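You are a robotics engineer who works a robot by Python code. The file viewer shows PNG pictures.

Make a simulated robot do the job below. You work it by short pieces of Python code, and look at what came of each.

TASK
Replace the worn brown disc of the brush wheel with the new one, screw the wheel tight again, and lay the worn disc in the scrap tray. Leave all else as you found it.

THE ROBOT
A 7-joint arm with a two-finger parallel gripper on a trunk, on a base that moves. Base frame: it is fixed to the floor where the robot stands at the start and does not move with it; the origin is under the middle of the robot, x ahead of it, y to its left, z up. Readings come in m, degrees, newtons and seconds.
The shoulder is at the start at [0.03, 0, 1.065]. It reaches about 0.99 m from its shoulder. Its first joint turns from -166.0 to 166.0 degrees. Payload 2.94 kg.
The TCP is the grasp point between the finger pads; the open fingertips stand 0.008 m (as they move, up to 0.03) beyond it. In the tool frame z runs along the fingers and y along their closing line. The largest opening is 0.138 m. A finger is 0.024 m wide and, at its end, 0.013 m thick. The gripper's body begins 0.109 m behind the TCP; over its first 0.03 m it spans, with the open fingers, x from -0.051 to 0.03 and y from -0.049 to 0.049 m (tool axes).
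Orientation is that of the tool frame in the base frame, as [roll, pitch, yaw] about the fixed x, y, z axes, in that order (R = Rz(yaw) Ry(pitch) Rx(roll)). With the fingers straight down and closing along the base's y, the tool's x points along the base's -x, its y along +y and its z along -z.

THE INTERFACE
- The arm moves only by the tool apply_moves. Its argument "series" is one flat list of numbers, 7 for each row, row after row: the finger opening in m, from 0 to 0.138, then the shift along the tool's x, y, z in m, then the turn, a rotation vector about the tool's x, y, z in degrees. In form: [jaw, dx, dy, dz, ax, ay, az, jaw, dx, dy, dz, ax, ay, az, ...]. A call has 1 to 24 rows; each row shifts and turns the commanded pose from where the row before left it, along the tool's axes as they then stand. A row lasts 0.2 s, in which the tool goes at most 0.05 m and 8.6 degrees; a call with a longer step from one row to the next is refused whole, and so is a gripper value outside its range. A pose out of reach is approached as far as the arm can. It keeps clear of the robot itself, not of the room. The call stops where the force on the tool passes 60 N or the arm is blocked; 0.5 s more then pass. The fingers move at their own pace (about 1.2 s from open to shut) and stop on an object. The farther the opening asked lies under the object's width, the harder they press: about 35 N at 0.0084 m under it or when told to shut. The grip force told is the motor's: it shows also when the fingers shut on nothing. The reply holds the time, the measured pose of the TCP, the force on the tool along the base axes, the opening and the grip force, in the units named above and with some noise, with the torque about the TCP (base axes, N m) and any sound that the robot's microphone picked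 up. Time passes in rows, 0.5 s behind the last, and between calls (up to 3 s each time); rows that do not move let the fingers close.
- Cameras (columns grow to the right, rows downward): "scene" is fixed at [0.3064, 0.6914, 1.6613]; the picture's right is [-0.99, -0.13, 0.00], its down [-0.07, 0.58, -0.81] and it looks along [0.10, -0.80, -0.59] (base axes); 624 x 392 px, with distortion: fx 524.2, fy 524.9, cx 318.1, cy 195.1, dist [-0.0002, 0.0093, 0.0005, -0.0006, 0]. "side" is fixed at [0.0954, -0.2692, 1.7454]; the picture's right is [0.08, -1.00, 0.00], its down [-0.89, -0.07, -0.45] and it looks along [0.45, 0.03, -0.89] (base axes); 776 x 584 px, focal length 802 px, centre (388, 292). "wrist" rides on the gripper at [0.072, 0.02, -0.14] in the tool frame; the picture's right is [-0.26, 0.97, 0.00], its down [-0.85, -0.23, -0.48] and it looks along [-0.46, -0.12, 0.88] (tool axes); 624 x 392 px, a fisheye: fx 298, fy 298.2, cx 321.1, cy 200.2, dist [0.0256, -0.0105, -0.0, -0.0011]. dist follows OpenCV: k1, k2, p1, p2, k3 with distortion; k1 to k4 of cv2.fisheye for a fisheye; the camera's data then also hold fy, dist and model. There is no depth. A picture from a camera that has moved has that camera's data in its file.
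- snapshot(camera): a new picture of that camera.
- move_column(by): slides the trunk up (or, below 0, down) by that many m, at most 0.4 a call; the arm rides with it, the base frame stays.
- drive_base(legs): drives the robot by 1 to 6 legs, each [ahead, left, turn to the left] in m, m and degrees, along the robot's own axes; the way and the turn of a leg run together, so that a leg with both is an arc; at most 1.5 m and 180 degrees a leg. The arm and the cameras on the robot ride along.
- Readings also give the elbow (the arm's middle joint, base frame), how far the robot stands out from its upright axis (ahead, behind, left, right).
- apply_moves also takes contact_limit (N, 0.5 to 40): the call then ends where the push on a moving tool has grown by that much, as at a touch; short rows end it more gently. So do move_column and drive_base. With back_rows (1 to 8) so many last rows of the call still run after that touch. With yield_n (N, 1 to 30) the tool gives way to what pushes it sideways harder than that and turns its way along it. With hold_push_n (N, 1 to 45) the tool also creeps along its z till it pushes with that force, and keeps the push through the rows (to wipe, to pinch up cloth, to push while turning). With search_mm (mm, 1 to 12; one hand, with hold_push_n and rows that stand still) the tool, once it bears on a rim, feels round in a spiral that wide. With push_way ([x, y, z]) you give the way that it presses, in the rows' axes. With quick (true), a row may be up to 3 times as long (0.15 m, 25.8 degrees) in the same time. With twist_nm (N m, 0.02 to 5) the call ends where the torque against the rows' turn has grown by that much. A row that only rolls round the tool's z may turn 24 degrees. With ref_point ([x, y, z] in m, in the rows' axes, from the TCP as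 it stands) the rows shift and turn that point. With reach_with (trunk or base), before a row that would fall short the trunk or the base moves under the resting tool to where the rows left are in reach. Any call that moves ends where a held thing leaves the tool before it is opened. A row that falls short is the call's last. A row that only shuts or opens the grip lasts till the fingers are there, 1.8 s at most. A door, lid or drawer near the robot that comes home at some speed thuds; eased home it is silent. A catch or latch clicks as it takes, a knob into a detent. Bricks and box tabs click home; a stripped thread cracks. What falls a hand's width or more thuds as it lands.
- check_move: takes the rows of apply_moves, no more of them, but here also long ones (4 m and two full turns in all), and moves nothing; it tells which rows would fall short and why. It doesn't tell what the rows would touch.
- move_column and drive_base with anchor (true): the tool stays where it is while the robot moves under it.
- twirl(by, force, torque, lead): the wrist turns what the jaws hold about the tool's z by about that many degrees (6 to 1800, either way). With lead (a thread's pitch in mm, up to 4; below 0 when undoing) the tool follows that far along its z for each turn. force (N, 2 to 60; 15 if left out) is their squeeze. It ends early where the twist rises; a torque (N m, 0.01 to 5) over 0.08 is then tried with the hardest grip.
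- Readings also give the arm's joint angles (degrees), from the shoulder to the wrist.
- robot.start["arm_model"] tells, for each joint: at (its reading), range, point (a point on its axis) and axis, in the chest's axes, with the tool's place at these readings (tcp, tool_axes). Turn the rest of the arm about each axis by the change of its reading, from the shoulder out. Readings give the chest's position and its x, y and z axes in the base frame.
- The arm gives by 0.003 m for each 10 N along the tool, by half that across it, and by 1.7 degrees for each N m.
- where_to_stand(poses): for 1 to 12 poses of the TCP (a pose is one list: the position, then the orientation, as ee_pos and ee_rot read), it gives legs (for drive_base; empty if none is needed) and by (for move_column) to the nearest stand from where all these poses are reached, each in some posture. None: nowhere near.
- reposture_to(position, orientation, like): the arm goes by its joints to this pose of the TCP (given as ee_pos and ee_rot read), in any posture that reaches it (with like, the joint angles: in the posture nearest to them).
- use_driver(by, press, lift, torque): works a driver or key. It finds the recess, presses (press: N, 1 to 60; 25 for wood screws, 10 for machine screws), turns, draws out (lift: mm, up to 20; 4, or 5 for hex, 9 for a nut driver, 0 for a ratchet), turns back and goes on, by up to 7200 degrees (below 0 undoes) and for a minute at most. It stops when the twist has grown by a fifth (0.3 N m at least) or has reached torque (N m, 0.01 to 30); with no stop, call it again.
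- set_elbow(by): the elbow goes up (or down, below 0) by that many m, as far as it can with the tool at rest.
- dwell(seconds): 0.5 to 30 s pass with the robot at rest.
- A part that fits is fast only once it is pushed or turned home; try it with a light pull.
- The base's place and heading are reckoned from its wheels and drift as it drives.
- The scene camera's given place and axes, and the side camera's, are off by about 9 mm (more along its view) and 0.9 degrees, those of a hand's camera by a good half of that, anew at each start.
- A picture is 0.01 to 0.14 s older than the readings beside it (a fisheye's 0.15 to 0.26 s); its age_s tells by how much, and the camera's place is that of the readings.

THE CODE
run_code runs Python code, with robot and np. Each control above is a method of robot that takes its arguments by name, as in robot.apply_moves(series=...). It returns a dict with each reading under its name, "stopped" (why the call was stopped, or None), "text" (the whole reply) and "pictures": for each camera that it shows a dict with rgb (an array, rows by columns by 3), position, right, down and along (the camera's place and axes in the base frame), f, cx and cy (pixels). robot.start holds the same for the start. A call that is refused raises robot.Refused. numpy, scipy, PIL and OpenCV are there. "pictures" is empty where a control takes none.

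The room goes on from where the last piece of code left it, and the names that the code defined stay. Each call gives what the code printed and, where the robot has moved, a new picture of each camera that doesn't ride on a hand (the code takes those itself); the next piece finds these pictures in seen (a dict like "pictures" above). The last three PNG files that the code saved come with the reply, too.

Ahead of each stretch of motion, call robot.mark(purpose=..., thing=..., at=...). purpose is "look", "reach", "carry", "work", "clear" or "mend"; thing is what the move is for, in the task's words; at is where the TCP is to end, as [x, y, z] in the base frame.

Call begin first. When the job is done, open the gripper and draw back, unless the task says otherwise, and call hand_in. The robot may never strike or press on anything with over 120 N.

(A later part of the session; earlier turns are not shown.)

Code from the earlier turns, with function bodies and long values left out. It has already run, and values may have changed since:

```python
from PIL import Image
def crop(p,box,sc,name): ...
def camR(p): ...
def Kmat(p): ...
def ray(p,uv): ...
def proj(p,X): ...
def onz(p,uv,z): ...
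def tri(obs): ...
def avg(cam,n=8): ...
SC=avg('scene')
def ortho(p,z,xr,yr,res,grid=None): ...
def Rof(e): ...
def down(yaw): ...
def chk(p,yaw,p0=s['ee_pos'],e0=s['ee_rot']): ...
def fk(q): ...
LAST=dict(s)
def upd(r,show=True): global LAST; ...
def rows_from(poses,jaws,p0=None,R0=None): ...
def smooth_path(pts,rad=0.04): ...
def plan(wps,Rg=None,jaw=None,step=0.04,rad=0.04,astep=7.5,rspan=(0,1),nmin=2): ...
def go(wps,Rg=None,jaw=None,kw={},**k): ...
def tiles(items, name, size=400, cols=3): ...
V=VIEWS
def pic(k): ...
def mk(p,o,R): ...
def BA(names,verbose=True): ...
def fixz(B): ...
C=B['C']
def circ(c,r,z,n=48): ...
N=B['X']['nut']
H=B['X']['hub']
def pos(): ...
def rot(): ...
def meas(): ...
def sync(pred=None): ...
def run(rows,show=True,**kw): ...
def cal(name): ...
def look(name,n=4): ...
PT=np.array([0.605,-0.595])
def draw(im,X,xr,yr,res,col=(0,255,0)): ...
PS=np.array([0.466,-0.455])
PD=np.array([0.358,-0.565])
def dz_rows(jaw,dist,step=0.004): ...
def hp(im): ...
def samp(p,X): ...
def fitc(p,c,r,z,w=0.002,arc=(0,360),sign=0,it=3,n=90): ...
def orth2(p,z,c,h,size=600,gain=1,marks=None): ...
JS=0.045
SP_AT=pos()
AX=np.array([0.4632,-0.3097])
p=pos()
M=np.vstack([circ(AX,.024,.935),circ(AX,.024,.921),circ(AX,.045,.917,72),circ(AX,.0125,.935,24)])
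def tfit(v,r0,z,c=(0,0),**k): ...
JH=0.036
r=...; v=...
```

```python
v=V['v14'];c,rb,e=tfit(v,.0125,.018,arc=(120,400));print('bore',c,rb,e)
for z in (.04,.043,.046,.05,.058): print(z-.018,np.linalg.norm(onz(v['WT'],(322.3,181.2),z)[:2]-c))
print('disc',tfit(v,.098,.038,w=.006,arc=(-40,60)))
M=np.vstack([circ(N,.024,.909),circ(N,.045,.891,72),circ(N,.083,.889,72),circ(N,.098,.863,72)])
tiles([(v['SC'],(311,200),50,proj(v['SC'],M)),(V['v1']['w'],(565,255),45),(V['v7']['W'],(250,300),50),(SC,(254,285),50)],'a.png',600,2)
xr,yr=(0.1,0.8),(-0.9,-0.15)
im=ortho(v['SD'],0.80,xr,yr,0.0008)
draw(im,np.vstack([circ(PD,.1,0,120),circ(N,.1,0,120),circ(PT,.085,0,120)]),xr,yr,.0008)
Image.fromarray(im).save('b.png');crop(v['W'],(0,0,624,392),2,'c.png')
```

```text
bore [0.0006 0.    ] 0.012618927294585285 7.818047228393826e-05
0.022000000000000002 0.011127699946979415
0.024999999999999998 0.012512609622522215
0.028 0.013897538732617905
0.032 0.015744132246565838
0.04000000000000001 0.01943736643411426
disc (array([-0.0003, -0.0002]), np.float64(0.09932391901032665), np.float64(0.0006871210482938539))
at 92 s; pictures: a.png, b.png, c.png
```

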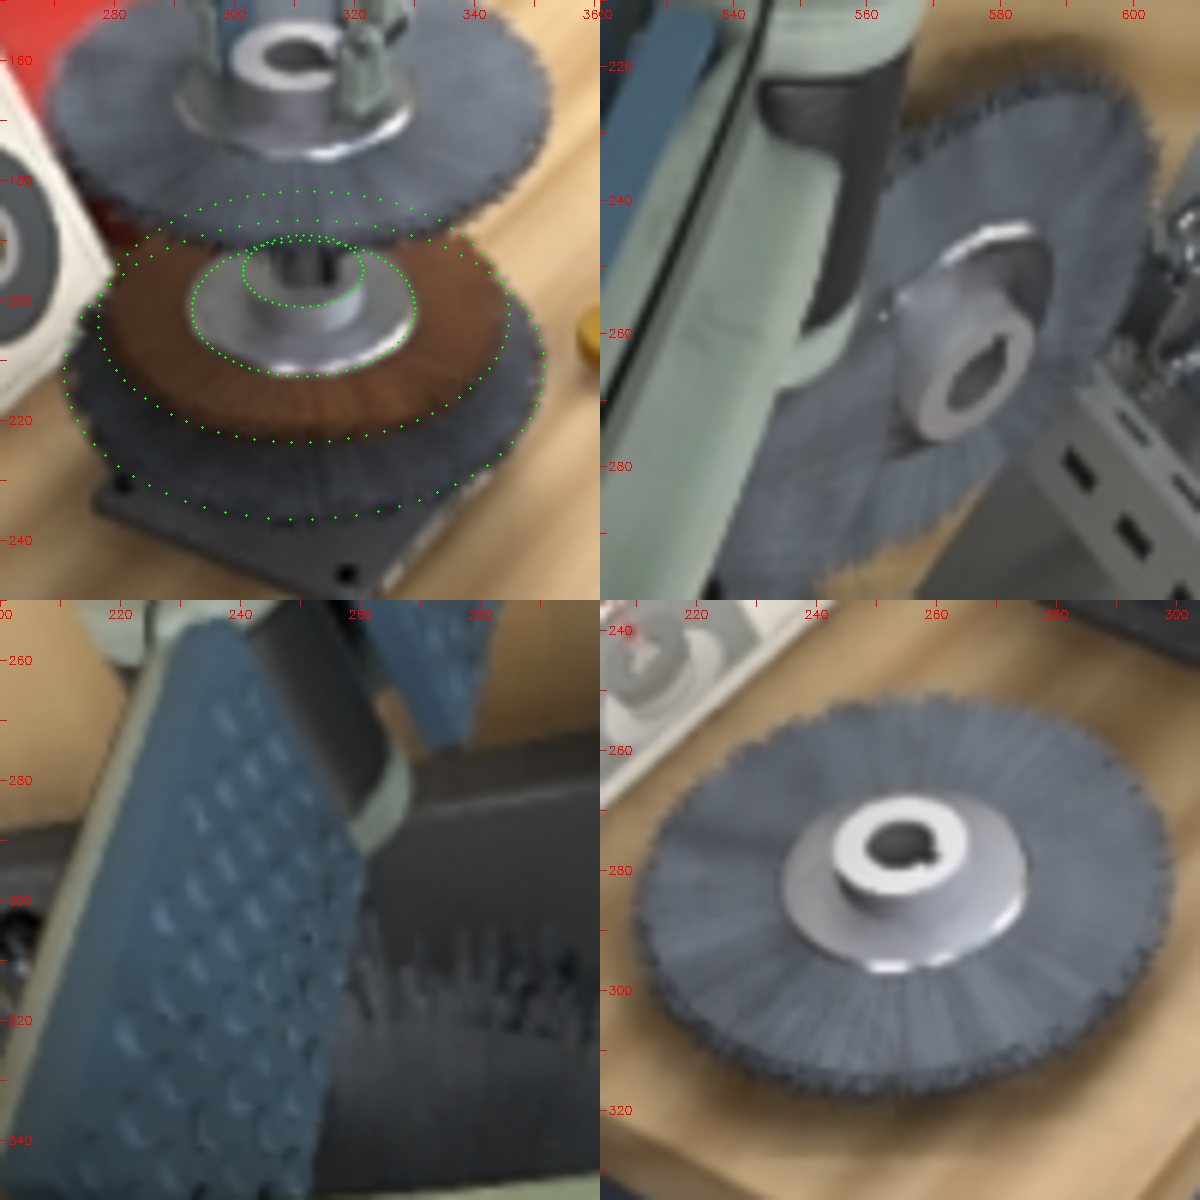

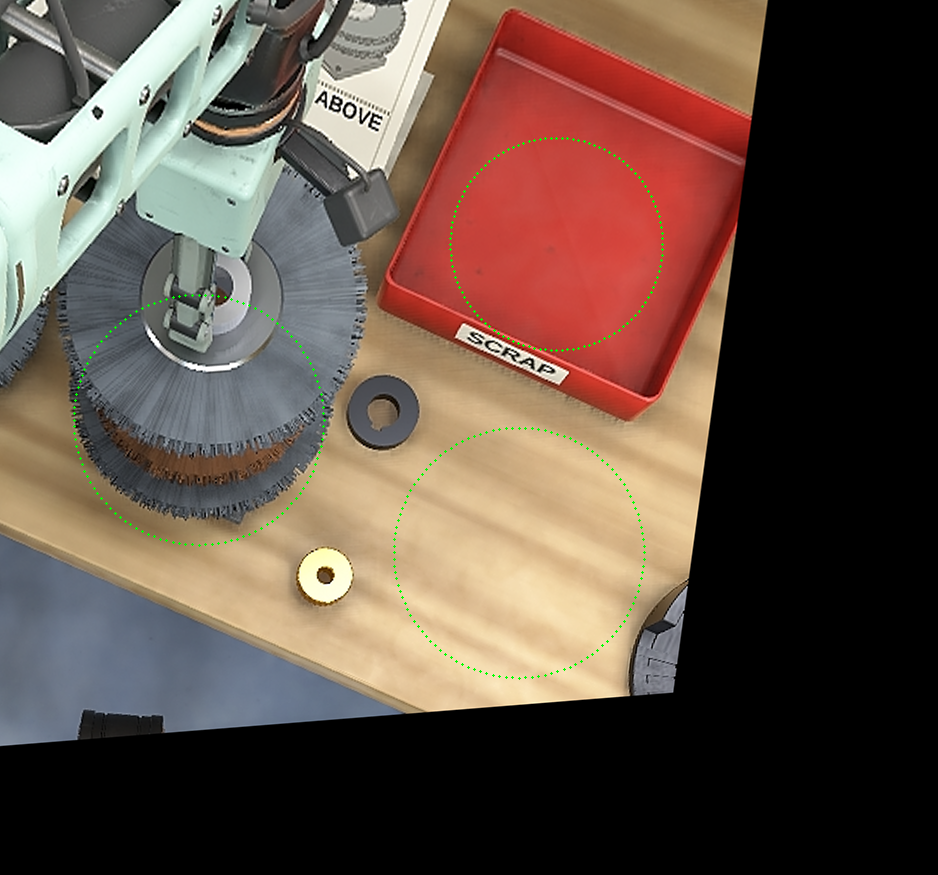

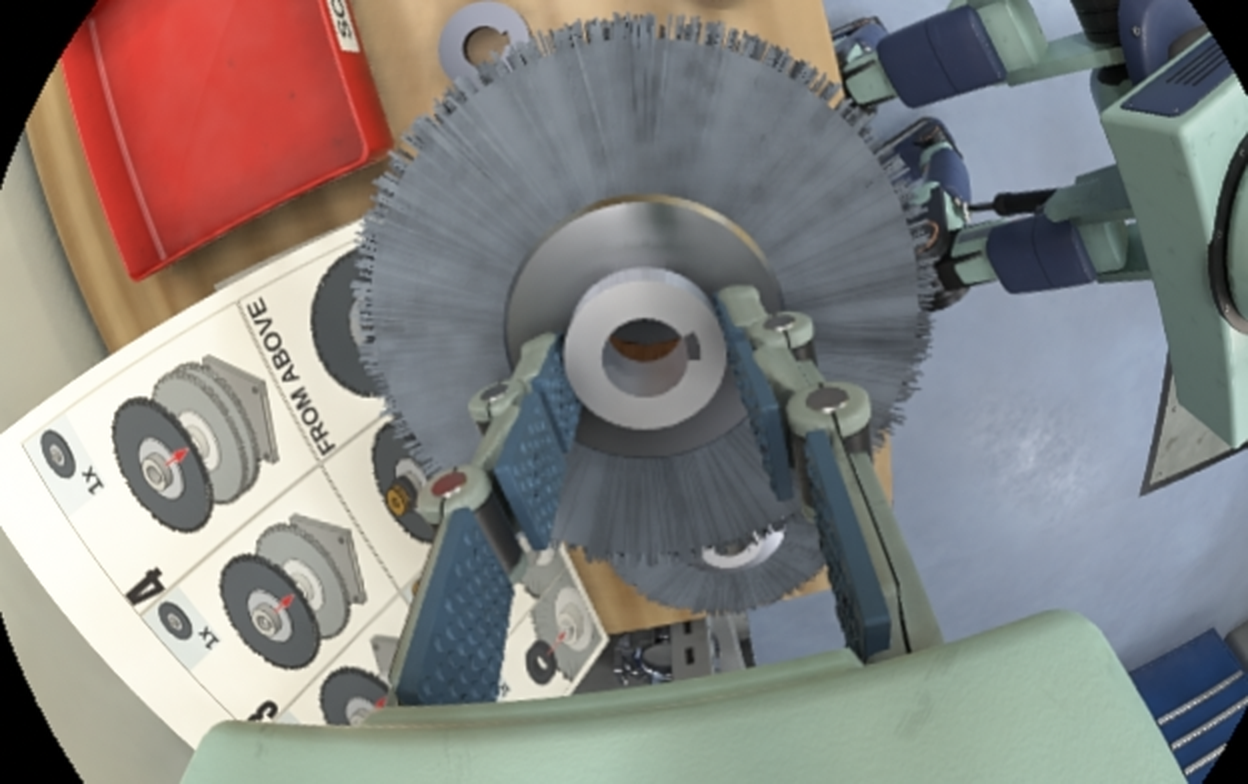

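```python
robot.mark(purpose='carry',thing='top grey disc of the brush wheel',at=[*PD,0.844])
r=go([[*PD,1.02],[*PD,0.855]],down(246),JH,rad=0.08)
if not r['stopped']: r=run(dz_rows(JH,0.02,0.002),contact_limit=4)
v=look('v15');crop(v['W'],(0,0,624,392),2,'a.png');print(tfit(v,.024,.018,arc=(100,260)))
tiles([(v['SD'],(453,338),45),(v['SC'],(311,190),24)],'b.png',600,2)
```

```text
{'stopped': None, 'clock': 94.7, 'ee_pos': [0.3591, -0.564, 0.8545], 'ee_rot': [-180.0, -0.2, -114.4], 'ft_force': [-0.4, -0.2, -3.9], 'ft_torque': [0.03, -0.01, 0.06], 'opening': 0.0481, 'gripper_force': 35.2} q [55.3, 36.6, -8.7, 95.5, 6.7, 48.2, -132.3] {"joints allow a turn about the tool's z of": [340.0, -90.0]}
  est [ 0.3582 -0.565   0.855 ] [-179.9685   -0.0944 -114.213 ]
{'stopped': "stopped in row 8: the force on the tool changed by as much as was asked; the commanded pose now lies on the row's line, as far along as the tool got", 'clock': 96.9, 'ee_pos': [0.3597, -0.5636, 0.8422], 'ee_rot': [179.9, -0.1, -114.4], 'ft_force': [0.4, -0.3, -2.8], 'ft_torque': [0.04, 0.02, 0.02], 'opening': 0.0481, 'gripper_force': 34.7} q [55.5, 37.9, -8.4, 95.6, 6.8, 47.1, -132.3] {"joints allow a turn about the tool's z of": [340.0, -90.0], 'stopped in row 8': "the force on the tool changed by as much as was asked; the commanded pose now lies on the row's line, as far along as the tool got"}
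  est [ 0.3597 -0.5649  0.8429] [ 179.9926   -0.1104 -114.4568]
(array([ 0.0006, -0.    ]), np.float64(0.02403607117299991), np.float64(8.816993441311538e-05))
at 97 s; pictures: scene, side, a.png, b.png
```

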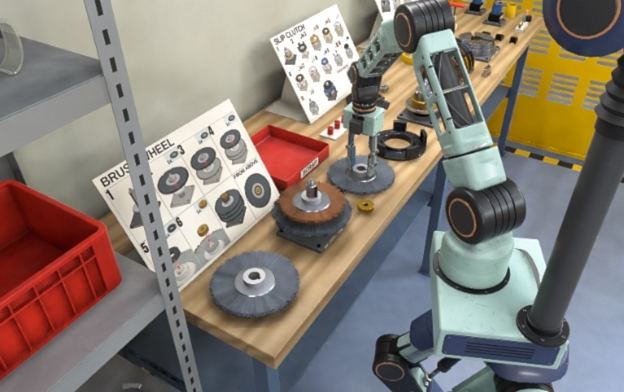

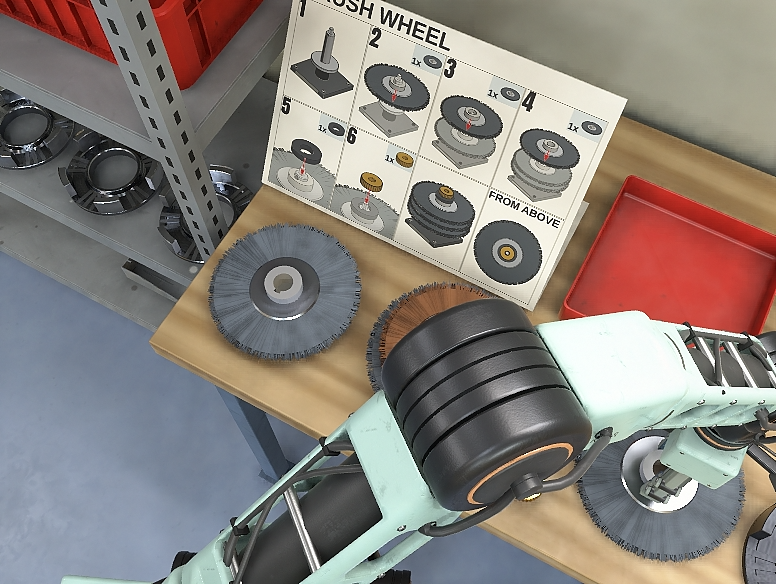

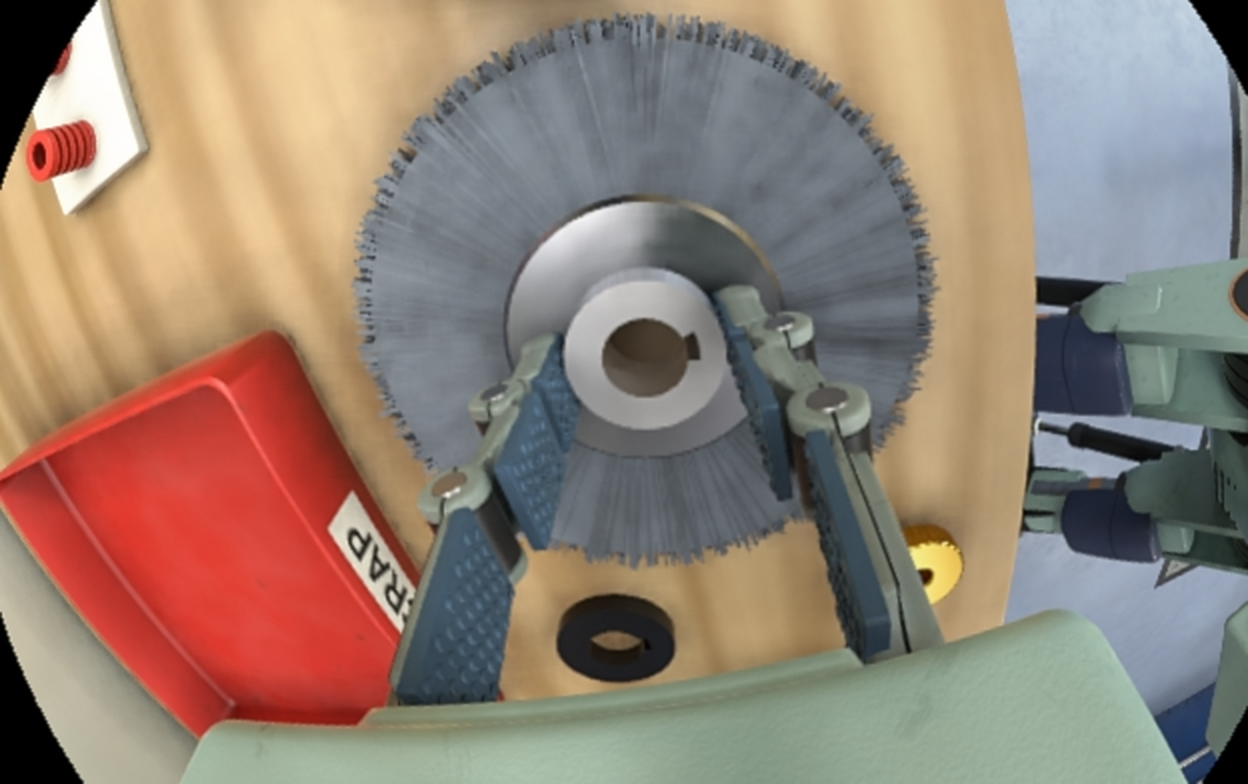

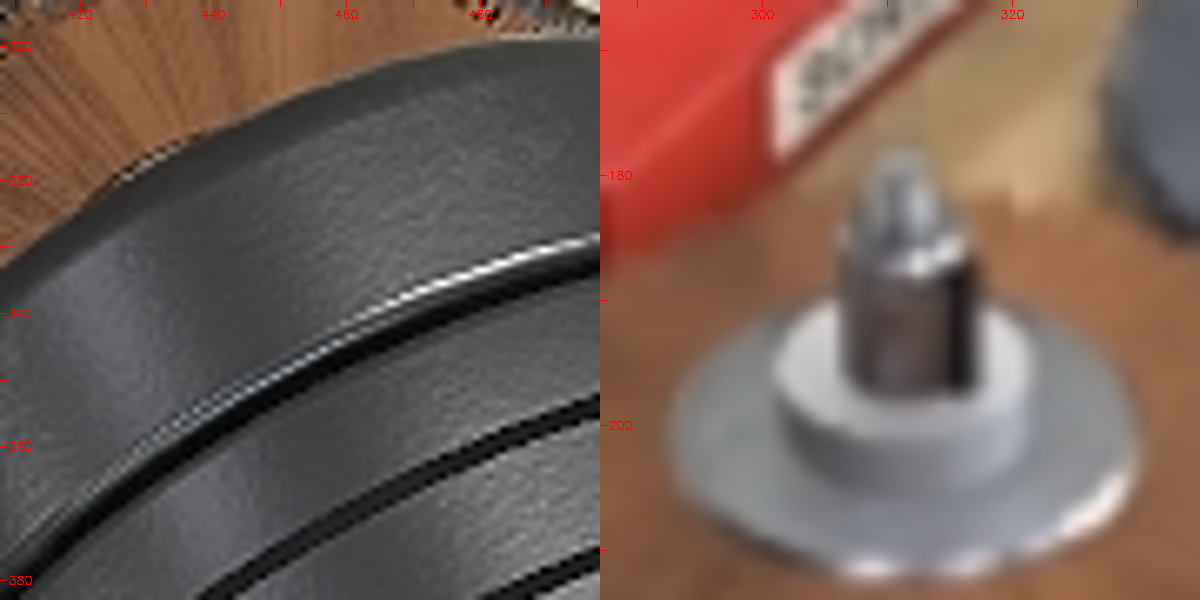

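```python
TD_AT=pos();AX=np.array([0.4628,-0.3097])
robot.mark(purpose='clear',thing='top grey disc of the brush wheel',at=[*TD_AT[:2],0.9])
run([[0.066,0,0,0,0,0,0]])
robot.mark(purpose='reach',thing='worn brown disc',at=[*AX,0.928])
p=pos()
r=go([[p[0],p[1],0.99],[*AX,1.025],[*AX,0.928]],down(246),0.066,rad=[0.1,0.03])
v=look('v16')
M=np.vstack([circ(AX,.024,.909),circ(AX,.024,.895),circ(AX,.045,.891,72),circ(AX,.0125,.909,24)])
tiles([(v['SD'],(453,328),55,proj(v['SD'],M)),(v['SC'],(311,190),24,proj(v['SC'],M)),(v['W'],(325,170),75,proj(v['W'],M)),(v['W'],(325,187),35)],'a.png',600,2)
for z in (.017,.019,.021): print(z,tfit(v,.024,z,w=.003,arc=(70,160)),tfit(v,.024,z,w=.003,arc=(70,320)))
```

```text
{'stopped': None, 'clock': 97.4, 'ee_pos': [0.3597, -0.5637, 0.8423], 'ee_rot': [179.9, -0.1, -114.4], 'ft_force': [-0.2, 0.1, -0.7], 'ft_torque': [0.0, -0.02, -0.01], 'opening': 0.0662, 'gripper_force': 0.1} q [55.5, 37.9, -8.4, 95.5, 6.8, 47.1, -132.3] {'mean force': [0.26, 0.15, -0.81], "joints allow a turn about the tool's z of": [340.0, -90.0]}
  est [ 0.3597 -0.565   0.843 ] [ 179.9914   -0.1111 -114.458 ]
{'stopped': None, 'clock': 100.6, 'ee_pos': [0.4615, -0.3092, 0.9274], 'ee_rot': [179.8, 0.2, -114.0], 'ft_force': [0.5, -0.4, 0.7], 'ft_torque': [0.01, 0.03, -0.02], 'opening': 0.0662, 'gripper_force': 0.0} q [30.9, 14.4, 0.3, 117.0, 0.1, 48.8, -96.7] {"joints allow a turn about the tool's z of": [320.0, -80.0]}
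  est [ 0.4616 -0.3099  0.9278] [ 179.9298    0.0825 -113.9886]
0.017 (array([ 0.0017, -0.0026]), np.float64(0.023686608880655616), np.float64(6.974265594427917e-05)) (array([ 0.0015, -0.0023]), np.float64(0.023306281256242553), np.float64(0.0001181635520357445))
0.019 (array([ 0.0008, -0.0029]), np.float64(0.023957145438396363), np.float64(8.019134763067107e-05)) (array([ 0.0007, -0.0026]), np.float64(0.023607978963394272), np.float64(0.00010936747970240537))
0.021 (array([-0.    , -0.0032]), np.float64(0.02426482782343226), np.float64(7.874891881991253e-05)) (array([-0.0002, -0.0028]), np.float64(0.023901073318772986), np.float64(0.00010857148803285199))
at 101 s; pictures: scene, side, a.png
```

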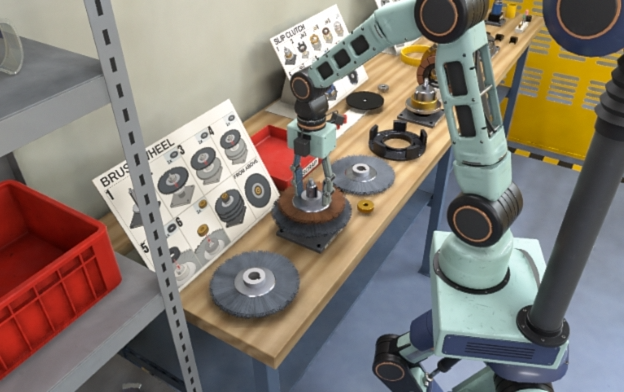

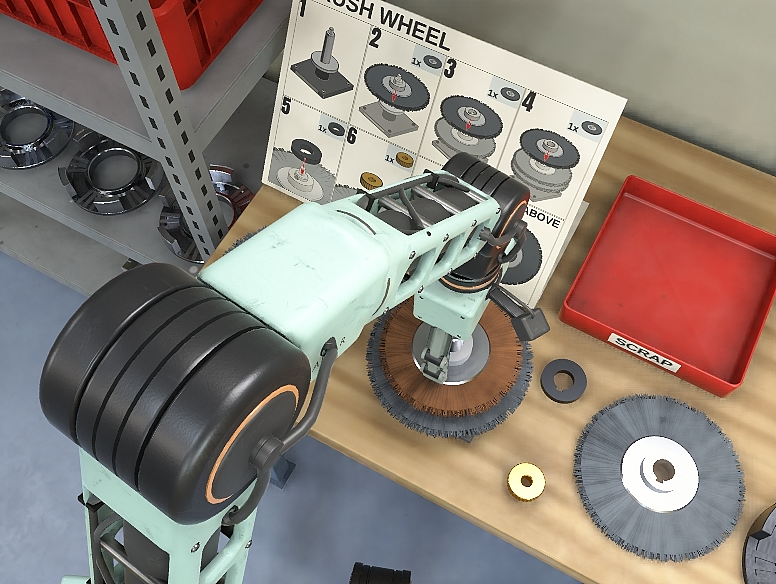

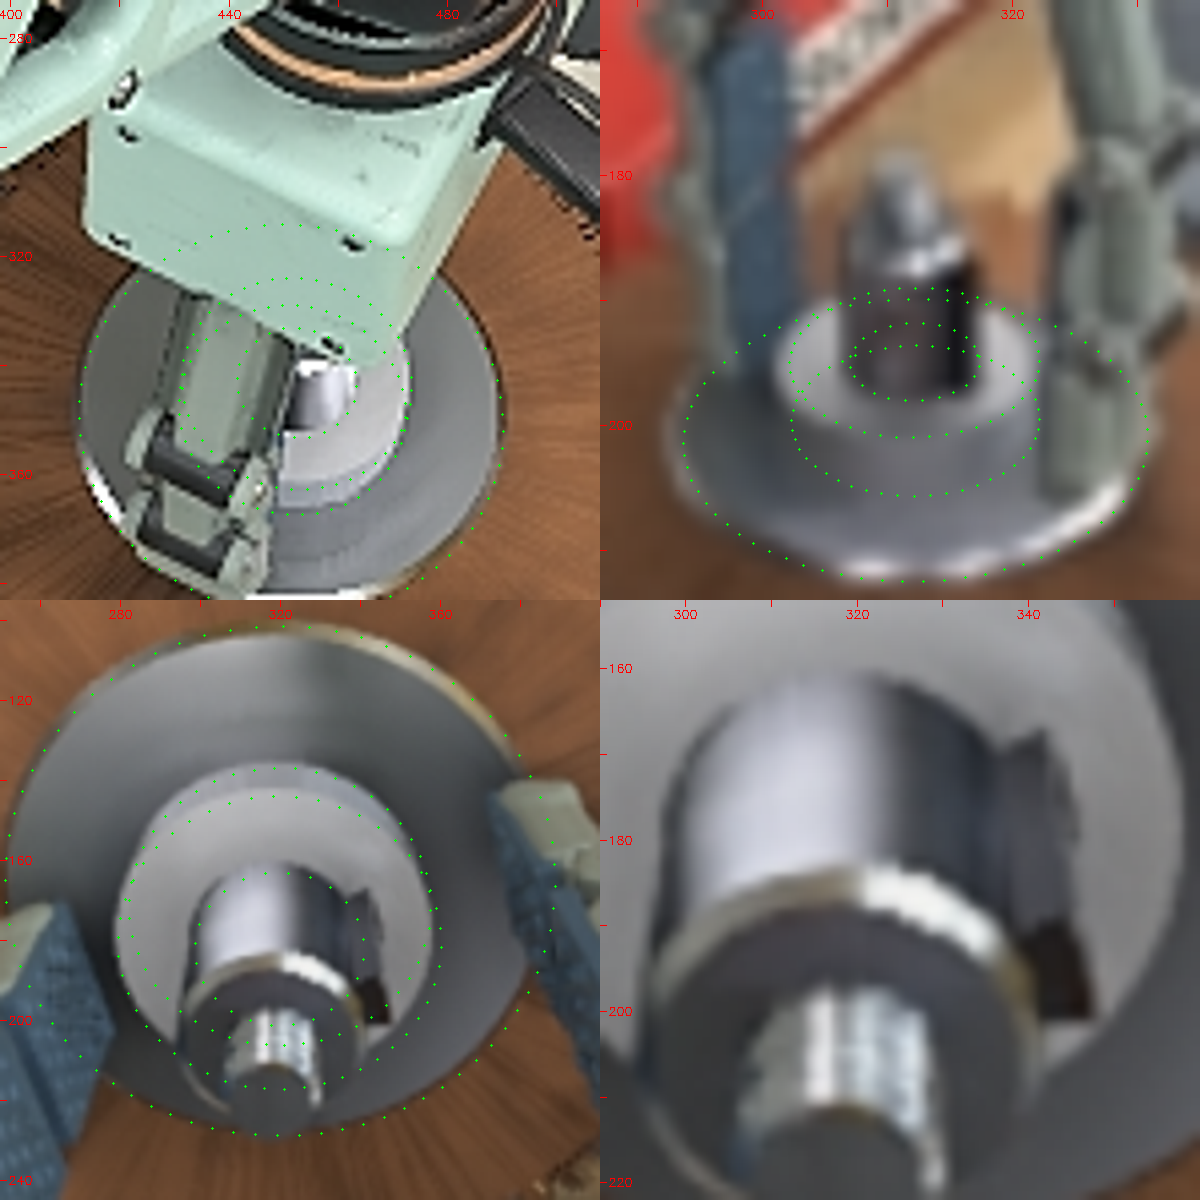

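```python
r=run([[0.058,0.0006,-0.0026,0,0,0,0],[JH,0,0,0,0,0,0],[JH,0,0,0,0,0,0]])
v=look('v17');WD_GRIP=(pos(),rot());print(tfit(v,.024,.019,arc=(100,150)),tfit(v,.024,.019,arc=(-50,70)))
tiles([(v['SD'],(453,328),55),(v['SC'],(311,190),24),(v['W'],(325,170),75),(v['W'],(325,197),35)],'a.png',600,2)
if 0.044<r['opening']<0.051:
    robot.mark(purpose='carry',thing='worn brown disc',at=[*PT,0.847])
    r=run(dz_rows(JH,-0.09,0.005),contact_limit=20)
    v=look('v18');print(tfit(v,.024,.019,arc=(100,260)))
    tiles([(v['SD'],(453,310),100),(v['SC'],(311,180),50),(v['W'],(325,170),75),(v['W'],(322,177),30)],'b.png',600,2)
    print(tfit(v,.083,.039,w=.006,arc=(-40,60)))
    cs=[tri([(C['sd'],(1013/1.8,548/1.8)),(V['v7']['W'],(198/2,615/2))])[0],tri([(C['sd'],(1135/1.8,316/1.8)),(V['v14']['W'],(136/2,279/2)),(V['v11']['W'],(100/2,603/2))])[0],tri([(C['sd'],(1330/1.8,697/1.8)),(V['v15']['W'],(216/2,378/2))])[0]]
    print('tray rim',cs,(cs[1]+cs[2])/2)
    for tp in ([0.595,-0.585],[0.605,-0.595]):
      for z in (0.96,0.92,0.847): print(tp,z,chk([*tp,z],246,pos(),LAST['ee_rot']))
```

```text
{'stopped': None, 'clock': 101.6, 'ee_pos': [0.4624, -0.3108, 0.9288], 'ee_rot': [179.8, 0.3, -114.0], 'ft_force': [1.5, 1.2, 0.3], 'ft_torque': [0.03, -0.01, 0.01], 'opening': 0.0482, 'gripper_force': 34.3} q [31.0, 14.8, 0.3, 116.4, 0.1, 49.0, -96.8] {'mean force': [0.65, -0.12, 0.34], "joints allow a turn about the tool's z of": [320.0, -80.0]}
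  est [ 0.463  -0.3115  0.9282] [ 179.9062    0.1757 -113.9931]
(array([-0.0043,  0.0032]), np.float64(0.020121468068131976), np.float64(8.391531411735577e-05)) (array([0.0038, 0.0016]), np.float64(0.02216631185463359), np.float64(6.272029800196734e-05))
{'stopped': None, 'clock': 105.6, 'ee_pos': [0.4616, -0.3101, 1.0182], 'ee_rot': [179.9, 0.2, -114.0], 'ft_force': [0.1, 0.2, -2.5], 'ft_torque': [0.01, -0.01, 0.04], 'opening': 0.0482, 'gripper_force': 35.0} q [30.9, 7.7, 0.2, 108.9, 0.1, 63.5, -96.8] {"joints allow a turn about the tool's z of": [270.0, -70.0]}
  est [ 0.4625 -0.3114  1.0185] [ 179.9032    0.1816 -114.0132]
(array([-0.002, -0.   ]), np.float64(0.024007281400033456), np.float64(8.152018692487474e-05))
(array([ 0.0005, -0.    ]), np.float64(0.08040569944046717), np.float64(0.0007799692769567892))
tray rim [array([ 0.5569, -0.4504,  0.8407]), array([ 0.7601, -0.5437,  0.8389]), array([ 0.4606, -0.6555,  0.8439])] [ 0.6103 -0.5996  0.8414]
[0.595, -0.585] 0.96 every row is in reach
[0.595, -0.585] 0.92 every row is in reach
[0.595, -0.585] 0.847 every row is in reach
[0.605, -0.595] 0.96 would fall short: row 1 (row 1: the arm is stretched; short by 0.006 m and 0.0 degrees; the last pose is in reach with the trunk moved by 0.05 m; with reach_with the robot looks for a place from which the rows are in reach)
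[0.605, -0.595] 0.92 every row is in reach
[0.605, -0.595] 0.847 every row is in reach
at 106 s; pictures: scene, side, a.png, b.png
```

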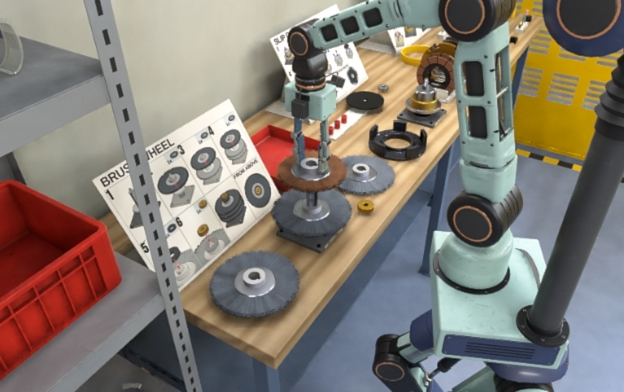

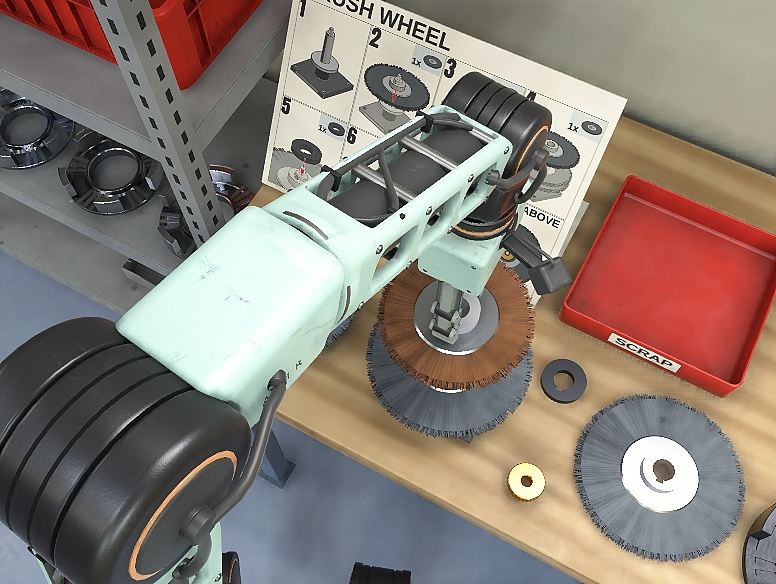

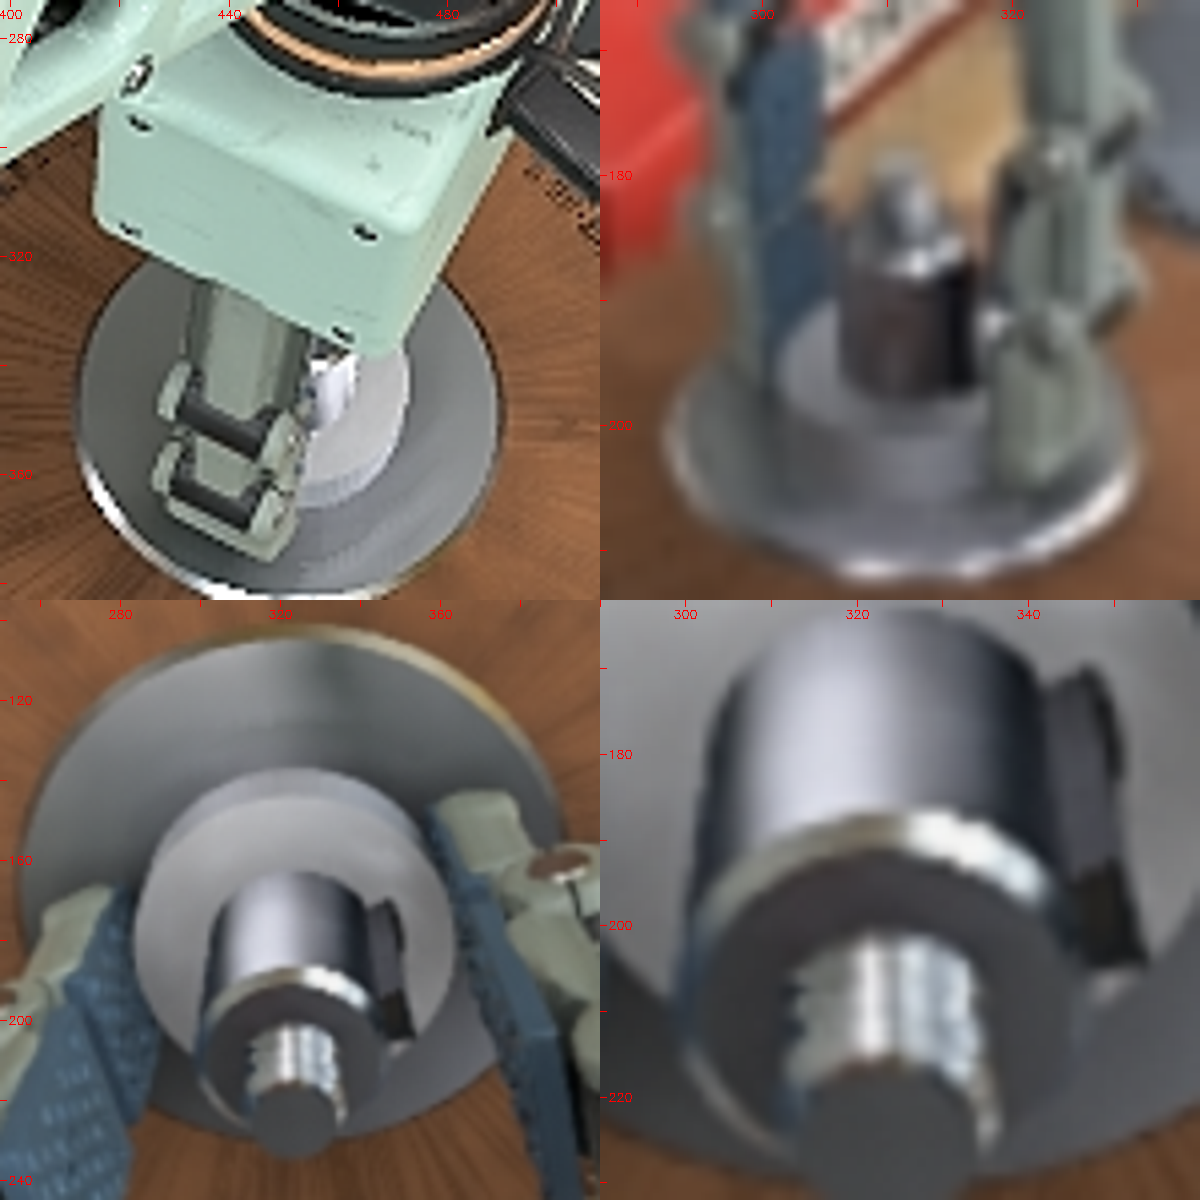

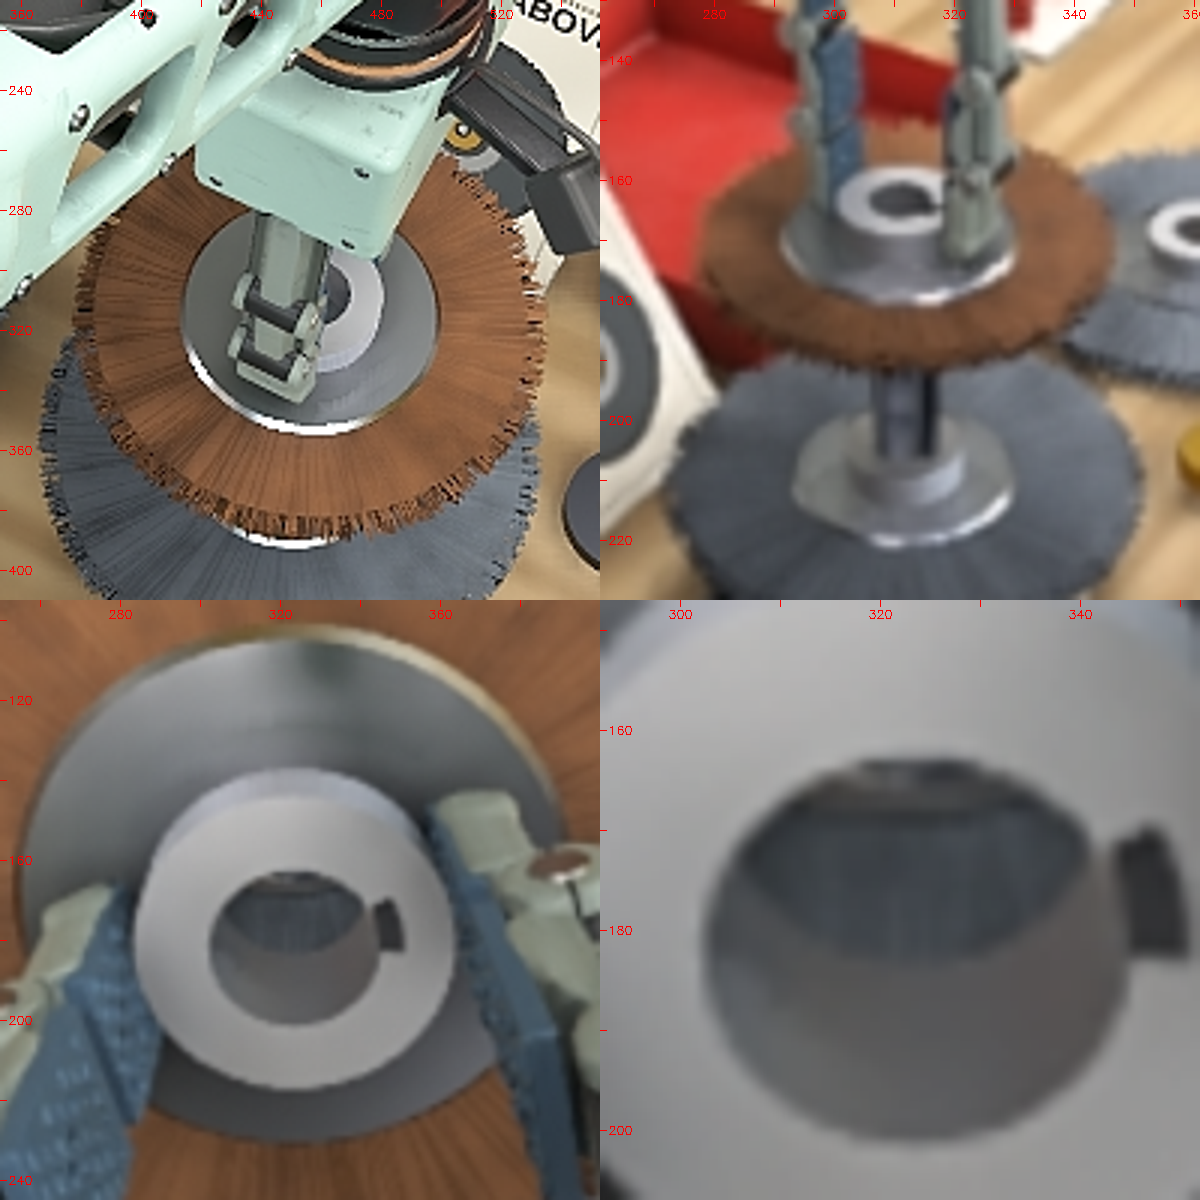

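```python
PT=np.array([0.602,-0.593])
robot.mark(purpose='carry',thing='worn brown disc',at=[*PT,0.847])
r=go([[0.485,-0.47,1.012],[*PT,0.92],[*PT,0.860]],down(246),JH,rad=[0.06,0.025])
if not r['stopped']: r=run(dz_rows(JH,0.022,0.002),contact_limit=4)
v=look('v19');crop(v['W'],(0,0,624,392),2,'a.png')
# the new disc: centre and keyway from the side camera and the earlier hand pictures
ims=[]
for c in (C['sd'],C['v3'],V['v4']['W']):
    cc,rr,e,E=fitc(c,H,.0125,0.8406,arc=(190,470),sign=1);print(cc,rr,e)
    ims.append(orth2(c,0.8406,cc,.025,size=400,marks=[cc+t*np.array([np.cos(np.radians(155)),np.sin(np.radians(155))]) for t in np.arange(0,.024,.001)]))
Image.fromarray(np.hstack(ims)).save('b.png')
```

```text
{'stopped': None, 'clock': 108.7, 'ee_pos': [0.6029, -0.5921, 0.8605], 'ee_rot': [-179.9, -0.1, -113.9], 'ft_force': [-0.5, 0.3, -2.5], 'ft_torque': [-0.02, -0.05, -0.02], 'opening': 0.0482, 'gripper_force': 34.1} q [43.9, 67.3, -3.0, 34.8, 2.7, 77.9, -111.7] {"joints allow a turn about the tool's z of": [290.0, -60.0]}
  est [ 0.6023 -0.5929  0.8607] [-179.9275   -0.0594 -113.9772]
{'stopped': "stopped in row 9: the force on the tool changed by as much as was asked; the commanded pose now lies on the row's line, as far along as the tool got", 'clock': 111.0, 'ee_pos': [0.6034, -0.5913, 0.848], 'ee_rot': [-180.0, -0.1, -113.9], 'ft_force': [0.3, 0.4, -1.5], 'ft_torque': [0.03, 0.02, -0.02], 'opening': 0.0482, 'gripper_force': 34.4} q [43.9, 68.2, -2.9, 35.1, 2.7, 76.7, -111.7] {"joints allow a turn about the tool's z of": [290.0, -60.0], 'stopped in row 9': "the force on the tool changed by as much as was asked; the commanded pose now lies on the row's line, as far along as the tool got"}
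  est [ 0.6034 -0.5923  0.8482] [-179.9476   -0.0524 -113.9074]
[ 0.5605 -0.0934] 0.012740705017635192 9.011518759902484e-05
[ 0.5608 -0.0936] 0.012629485890628076 0.00011239574603255642
[ 0.5592 -0.0942] 0.012585393164715854 7.732210490008981e-05
at 111 s; pictures: scene, side, a.png, b.png
```

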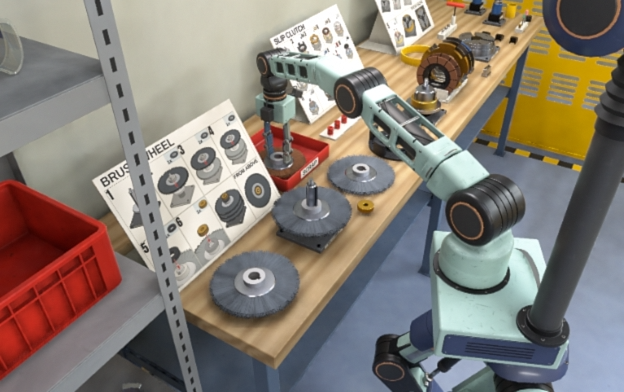

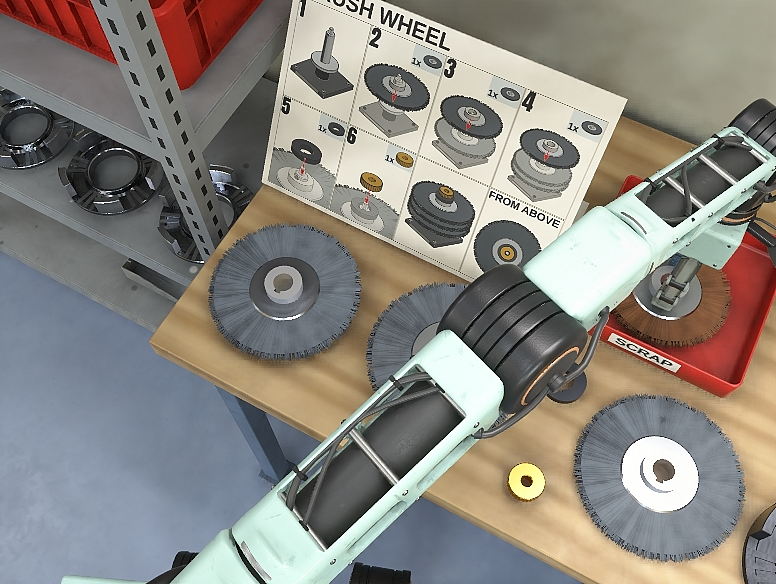

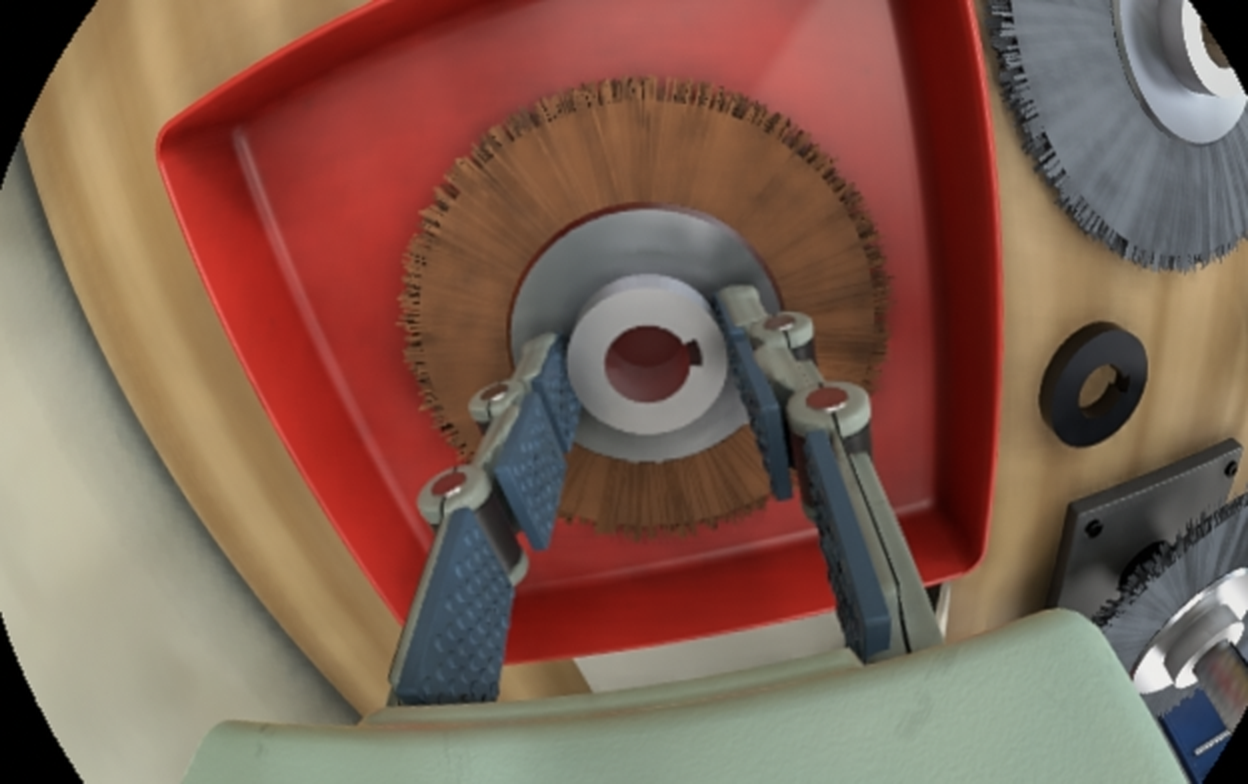

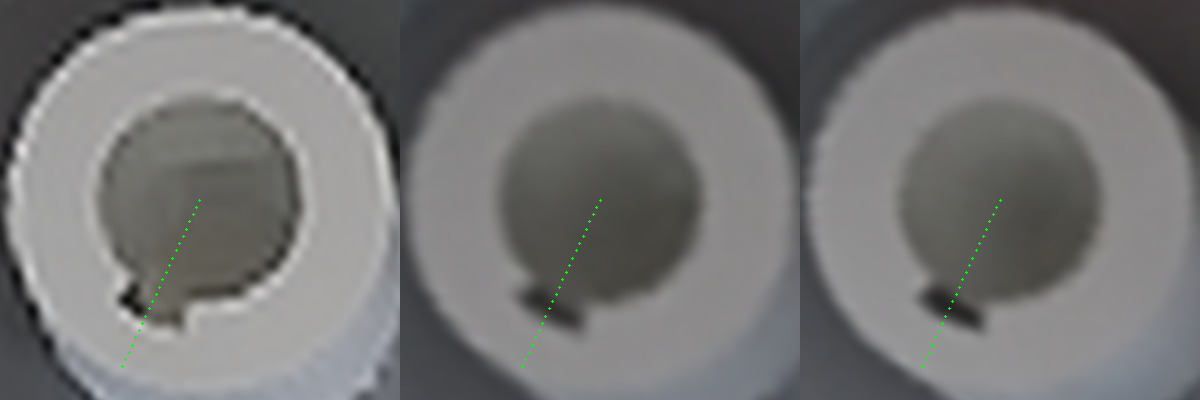

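```python
def vline(obs):
    A=[];b=[]
    for p,uv in obs:
        d=ray(p,uv)[:2];d/=np.linalg.norm(d);n=np.array([-d[1],d[0]]);A.append(n);b.append(n@p['position'][:2])
    x=np.linalg.lstsq(np.array(A),np.array(b),rcond=None)[0];return x,np.array(A)@x-b
print(vline([(C['sd'],(165,130)),(C['sc'],(140,200)),(C['v3'],(590,82))]))
print(vline([(C['sd'],(188,130)),(C['sc'],(150,200)),(C['v3'],(590,94))]))
print(onz(C['sd'],(197,160),1.0),onz(C['sd'],(280,22),1.0))
```

```text
(array([0.6918, 0.0531]), array([-0.0016,  0.0005,  0.0016]))
(array([0.6908, 0.0242]), array([-0.001 ,  0.0003,  0.001 ]))
[ 0.6283 -0.0036  1.    ] [ 0.8481 -0.0684  1.    ]
at 111 s; pictures: none, as the robot has not moved
```

```python
robot.mark(purpose='clear',thing='worn brown disc',at=[*PT,0.91])
run([[0.066,0,0,0,0,0,0]])
HN=np.array([0.5602,-0.0938])
robot.mark(purpose='reach',thing='new disc',at=[*HN,0.8598])
p=pos()
rows=plan([[p[0],p[1],0.925],[0.495,-0.45,1.025],[0.485,-0.26,1.025],[*HN,0.96],[*HN,0.8598]],down(246),0.066,rad=[0.03,0.08,0.08,0.04],step=0.045);print(len(rows))
r=run(rows)
v=look('v20')
tiles([(v['SD'],(283,280),55),(v['SC'],(254,275),24),(v['W'],(325,170),75),(v['W'],(325,180),35)],'a.png',600,2)
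for z in (.017,.019,.021): print(z,tfit(v,.024,z,w=.004,arc=(90,300)),tfit(v,.0126,z,w=.004,arc=(120,420)))
```

```text
{'stopped': None, 'clock': 111.8, 'ee_pos': [0.6035, -0.5913, 0.848], 'ee_rot': [-180.0, -0.1, -113.9], 'ft_force': [-0.2, 0.9, -0.1], 'ft_torque': [0.0, -0.04, 0.03], 'opening': 0.066, 'gripper_force': 0.0} q [43.9, 68.3, -2.9, 35.0, 2.7, 76.8, -111.7] {'mean force': [0.46, -0.09, -0.54], "joints allow a turn about the tool's z of": [290.0, -60.0]}
  est [ 0.6034 -0.5923  0.8482] [-179.946    -0.0529 -113.9079]
19
{'stopped': None, 'clock': 116.1, 'ee_pos': [0.5588, -0.0927, 0.8582], 'ee_rot': [-180.0, -0.1, -113.9], 'ft_force': [0.4, 0.1, 0.0], 'ft_torque': [0.01, 0.04, 0.01], 'opening': 0.066, 'gripper_force': 0.0} q [7.4, 27.1, 10.3, 112.0, -7.2, 41.5, -58.9] {"joints allow a turn about the tool's z of": [290.0, -160.0]}
  est [ 0.5593 -0.0935  0.8594] [-179.966    -0.0416 -113.957 ]
0.017 (array([0.0003, 0.    ]), np.float64(0.02390017254977083), np.float64(8.243186807788822e-05)) (array([0.0004, 0.0001]), np.float64(0.012649509643503185), np.float64(7.728150256601334e-05))
0.019 (array([-0.0006, -0.0002]), np.float64(0.0241994513142186), np.float64(7.553390724651145e-05)) (array([-0.0005, -0.0001]), np.float64(0.012816219389054213), np.float64(7.290699360564933e-05))
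0.021 (array([-0.0015, -0.0005]), np.float64(0.024501807074120325), np.float64(7.890176430063595e-05)) (array([-0.0013, -0.0004]), np.float64(0.012973850513744717), np.float64(7.478073382551163e-05))
at 116 s; pictures: scene, side, a.png
```

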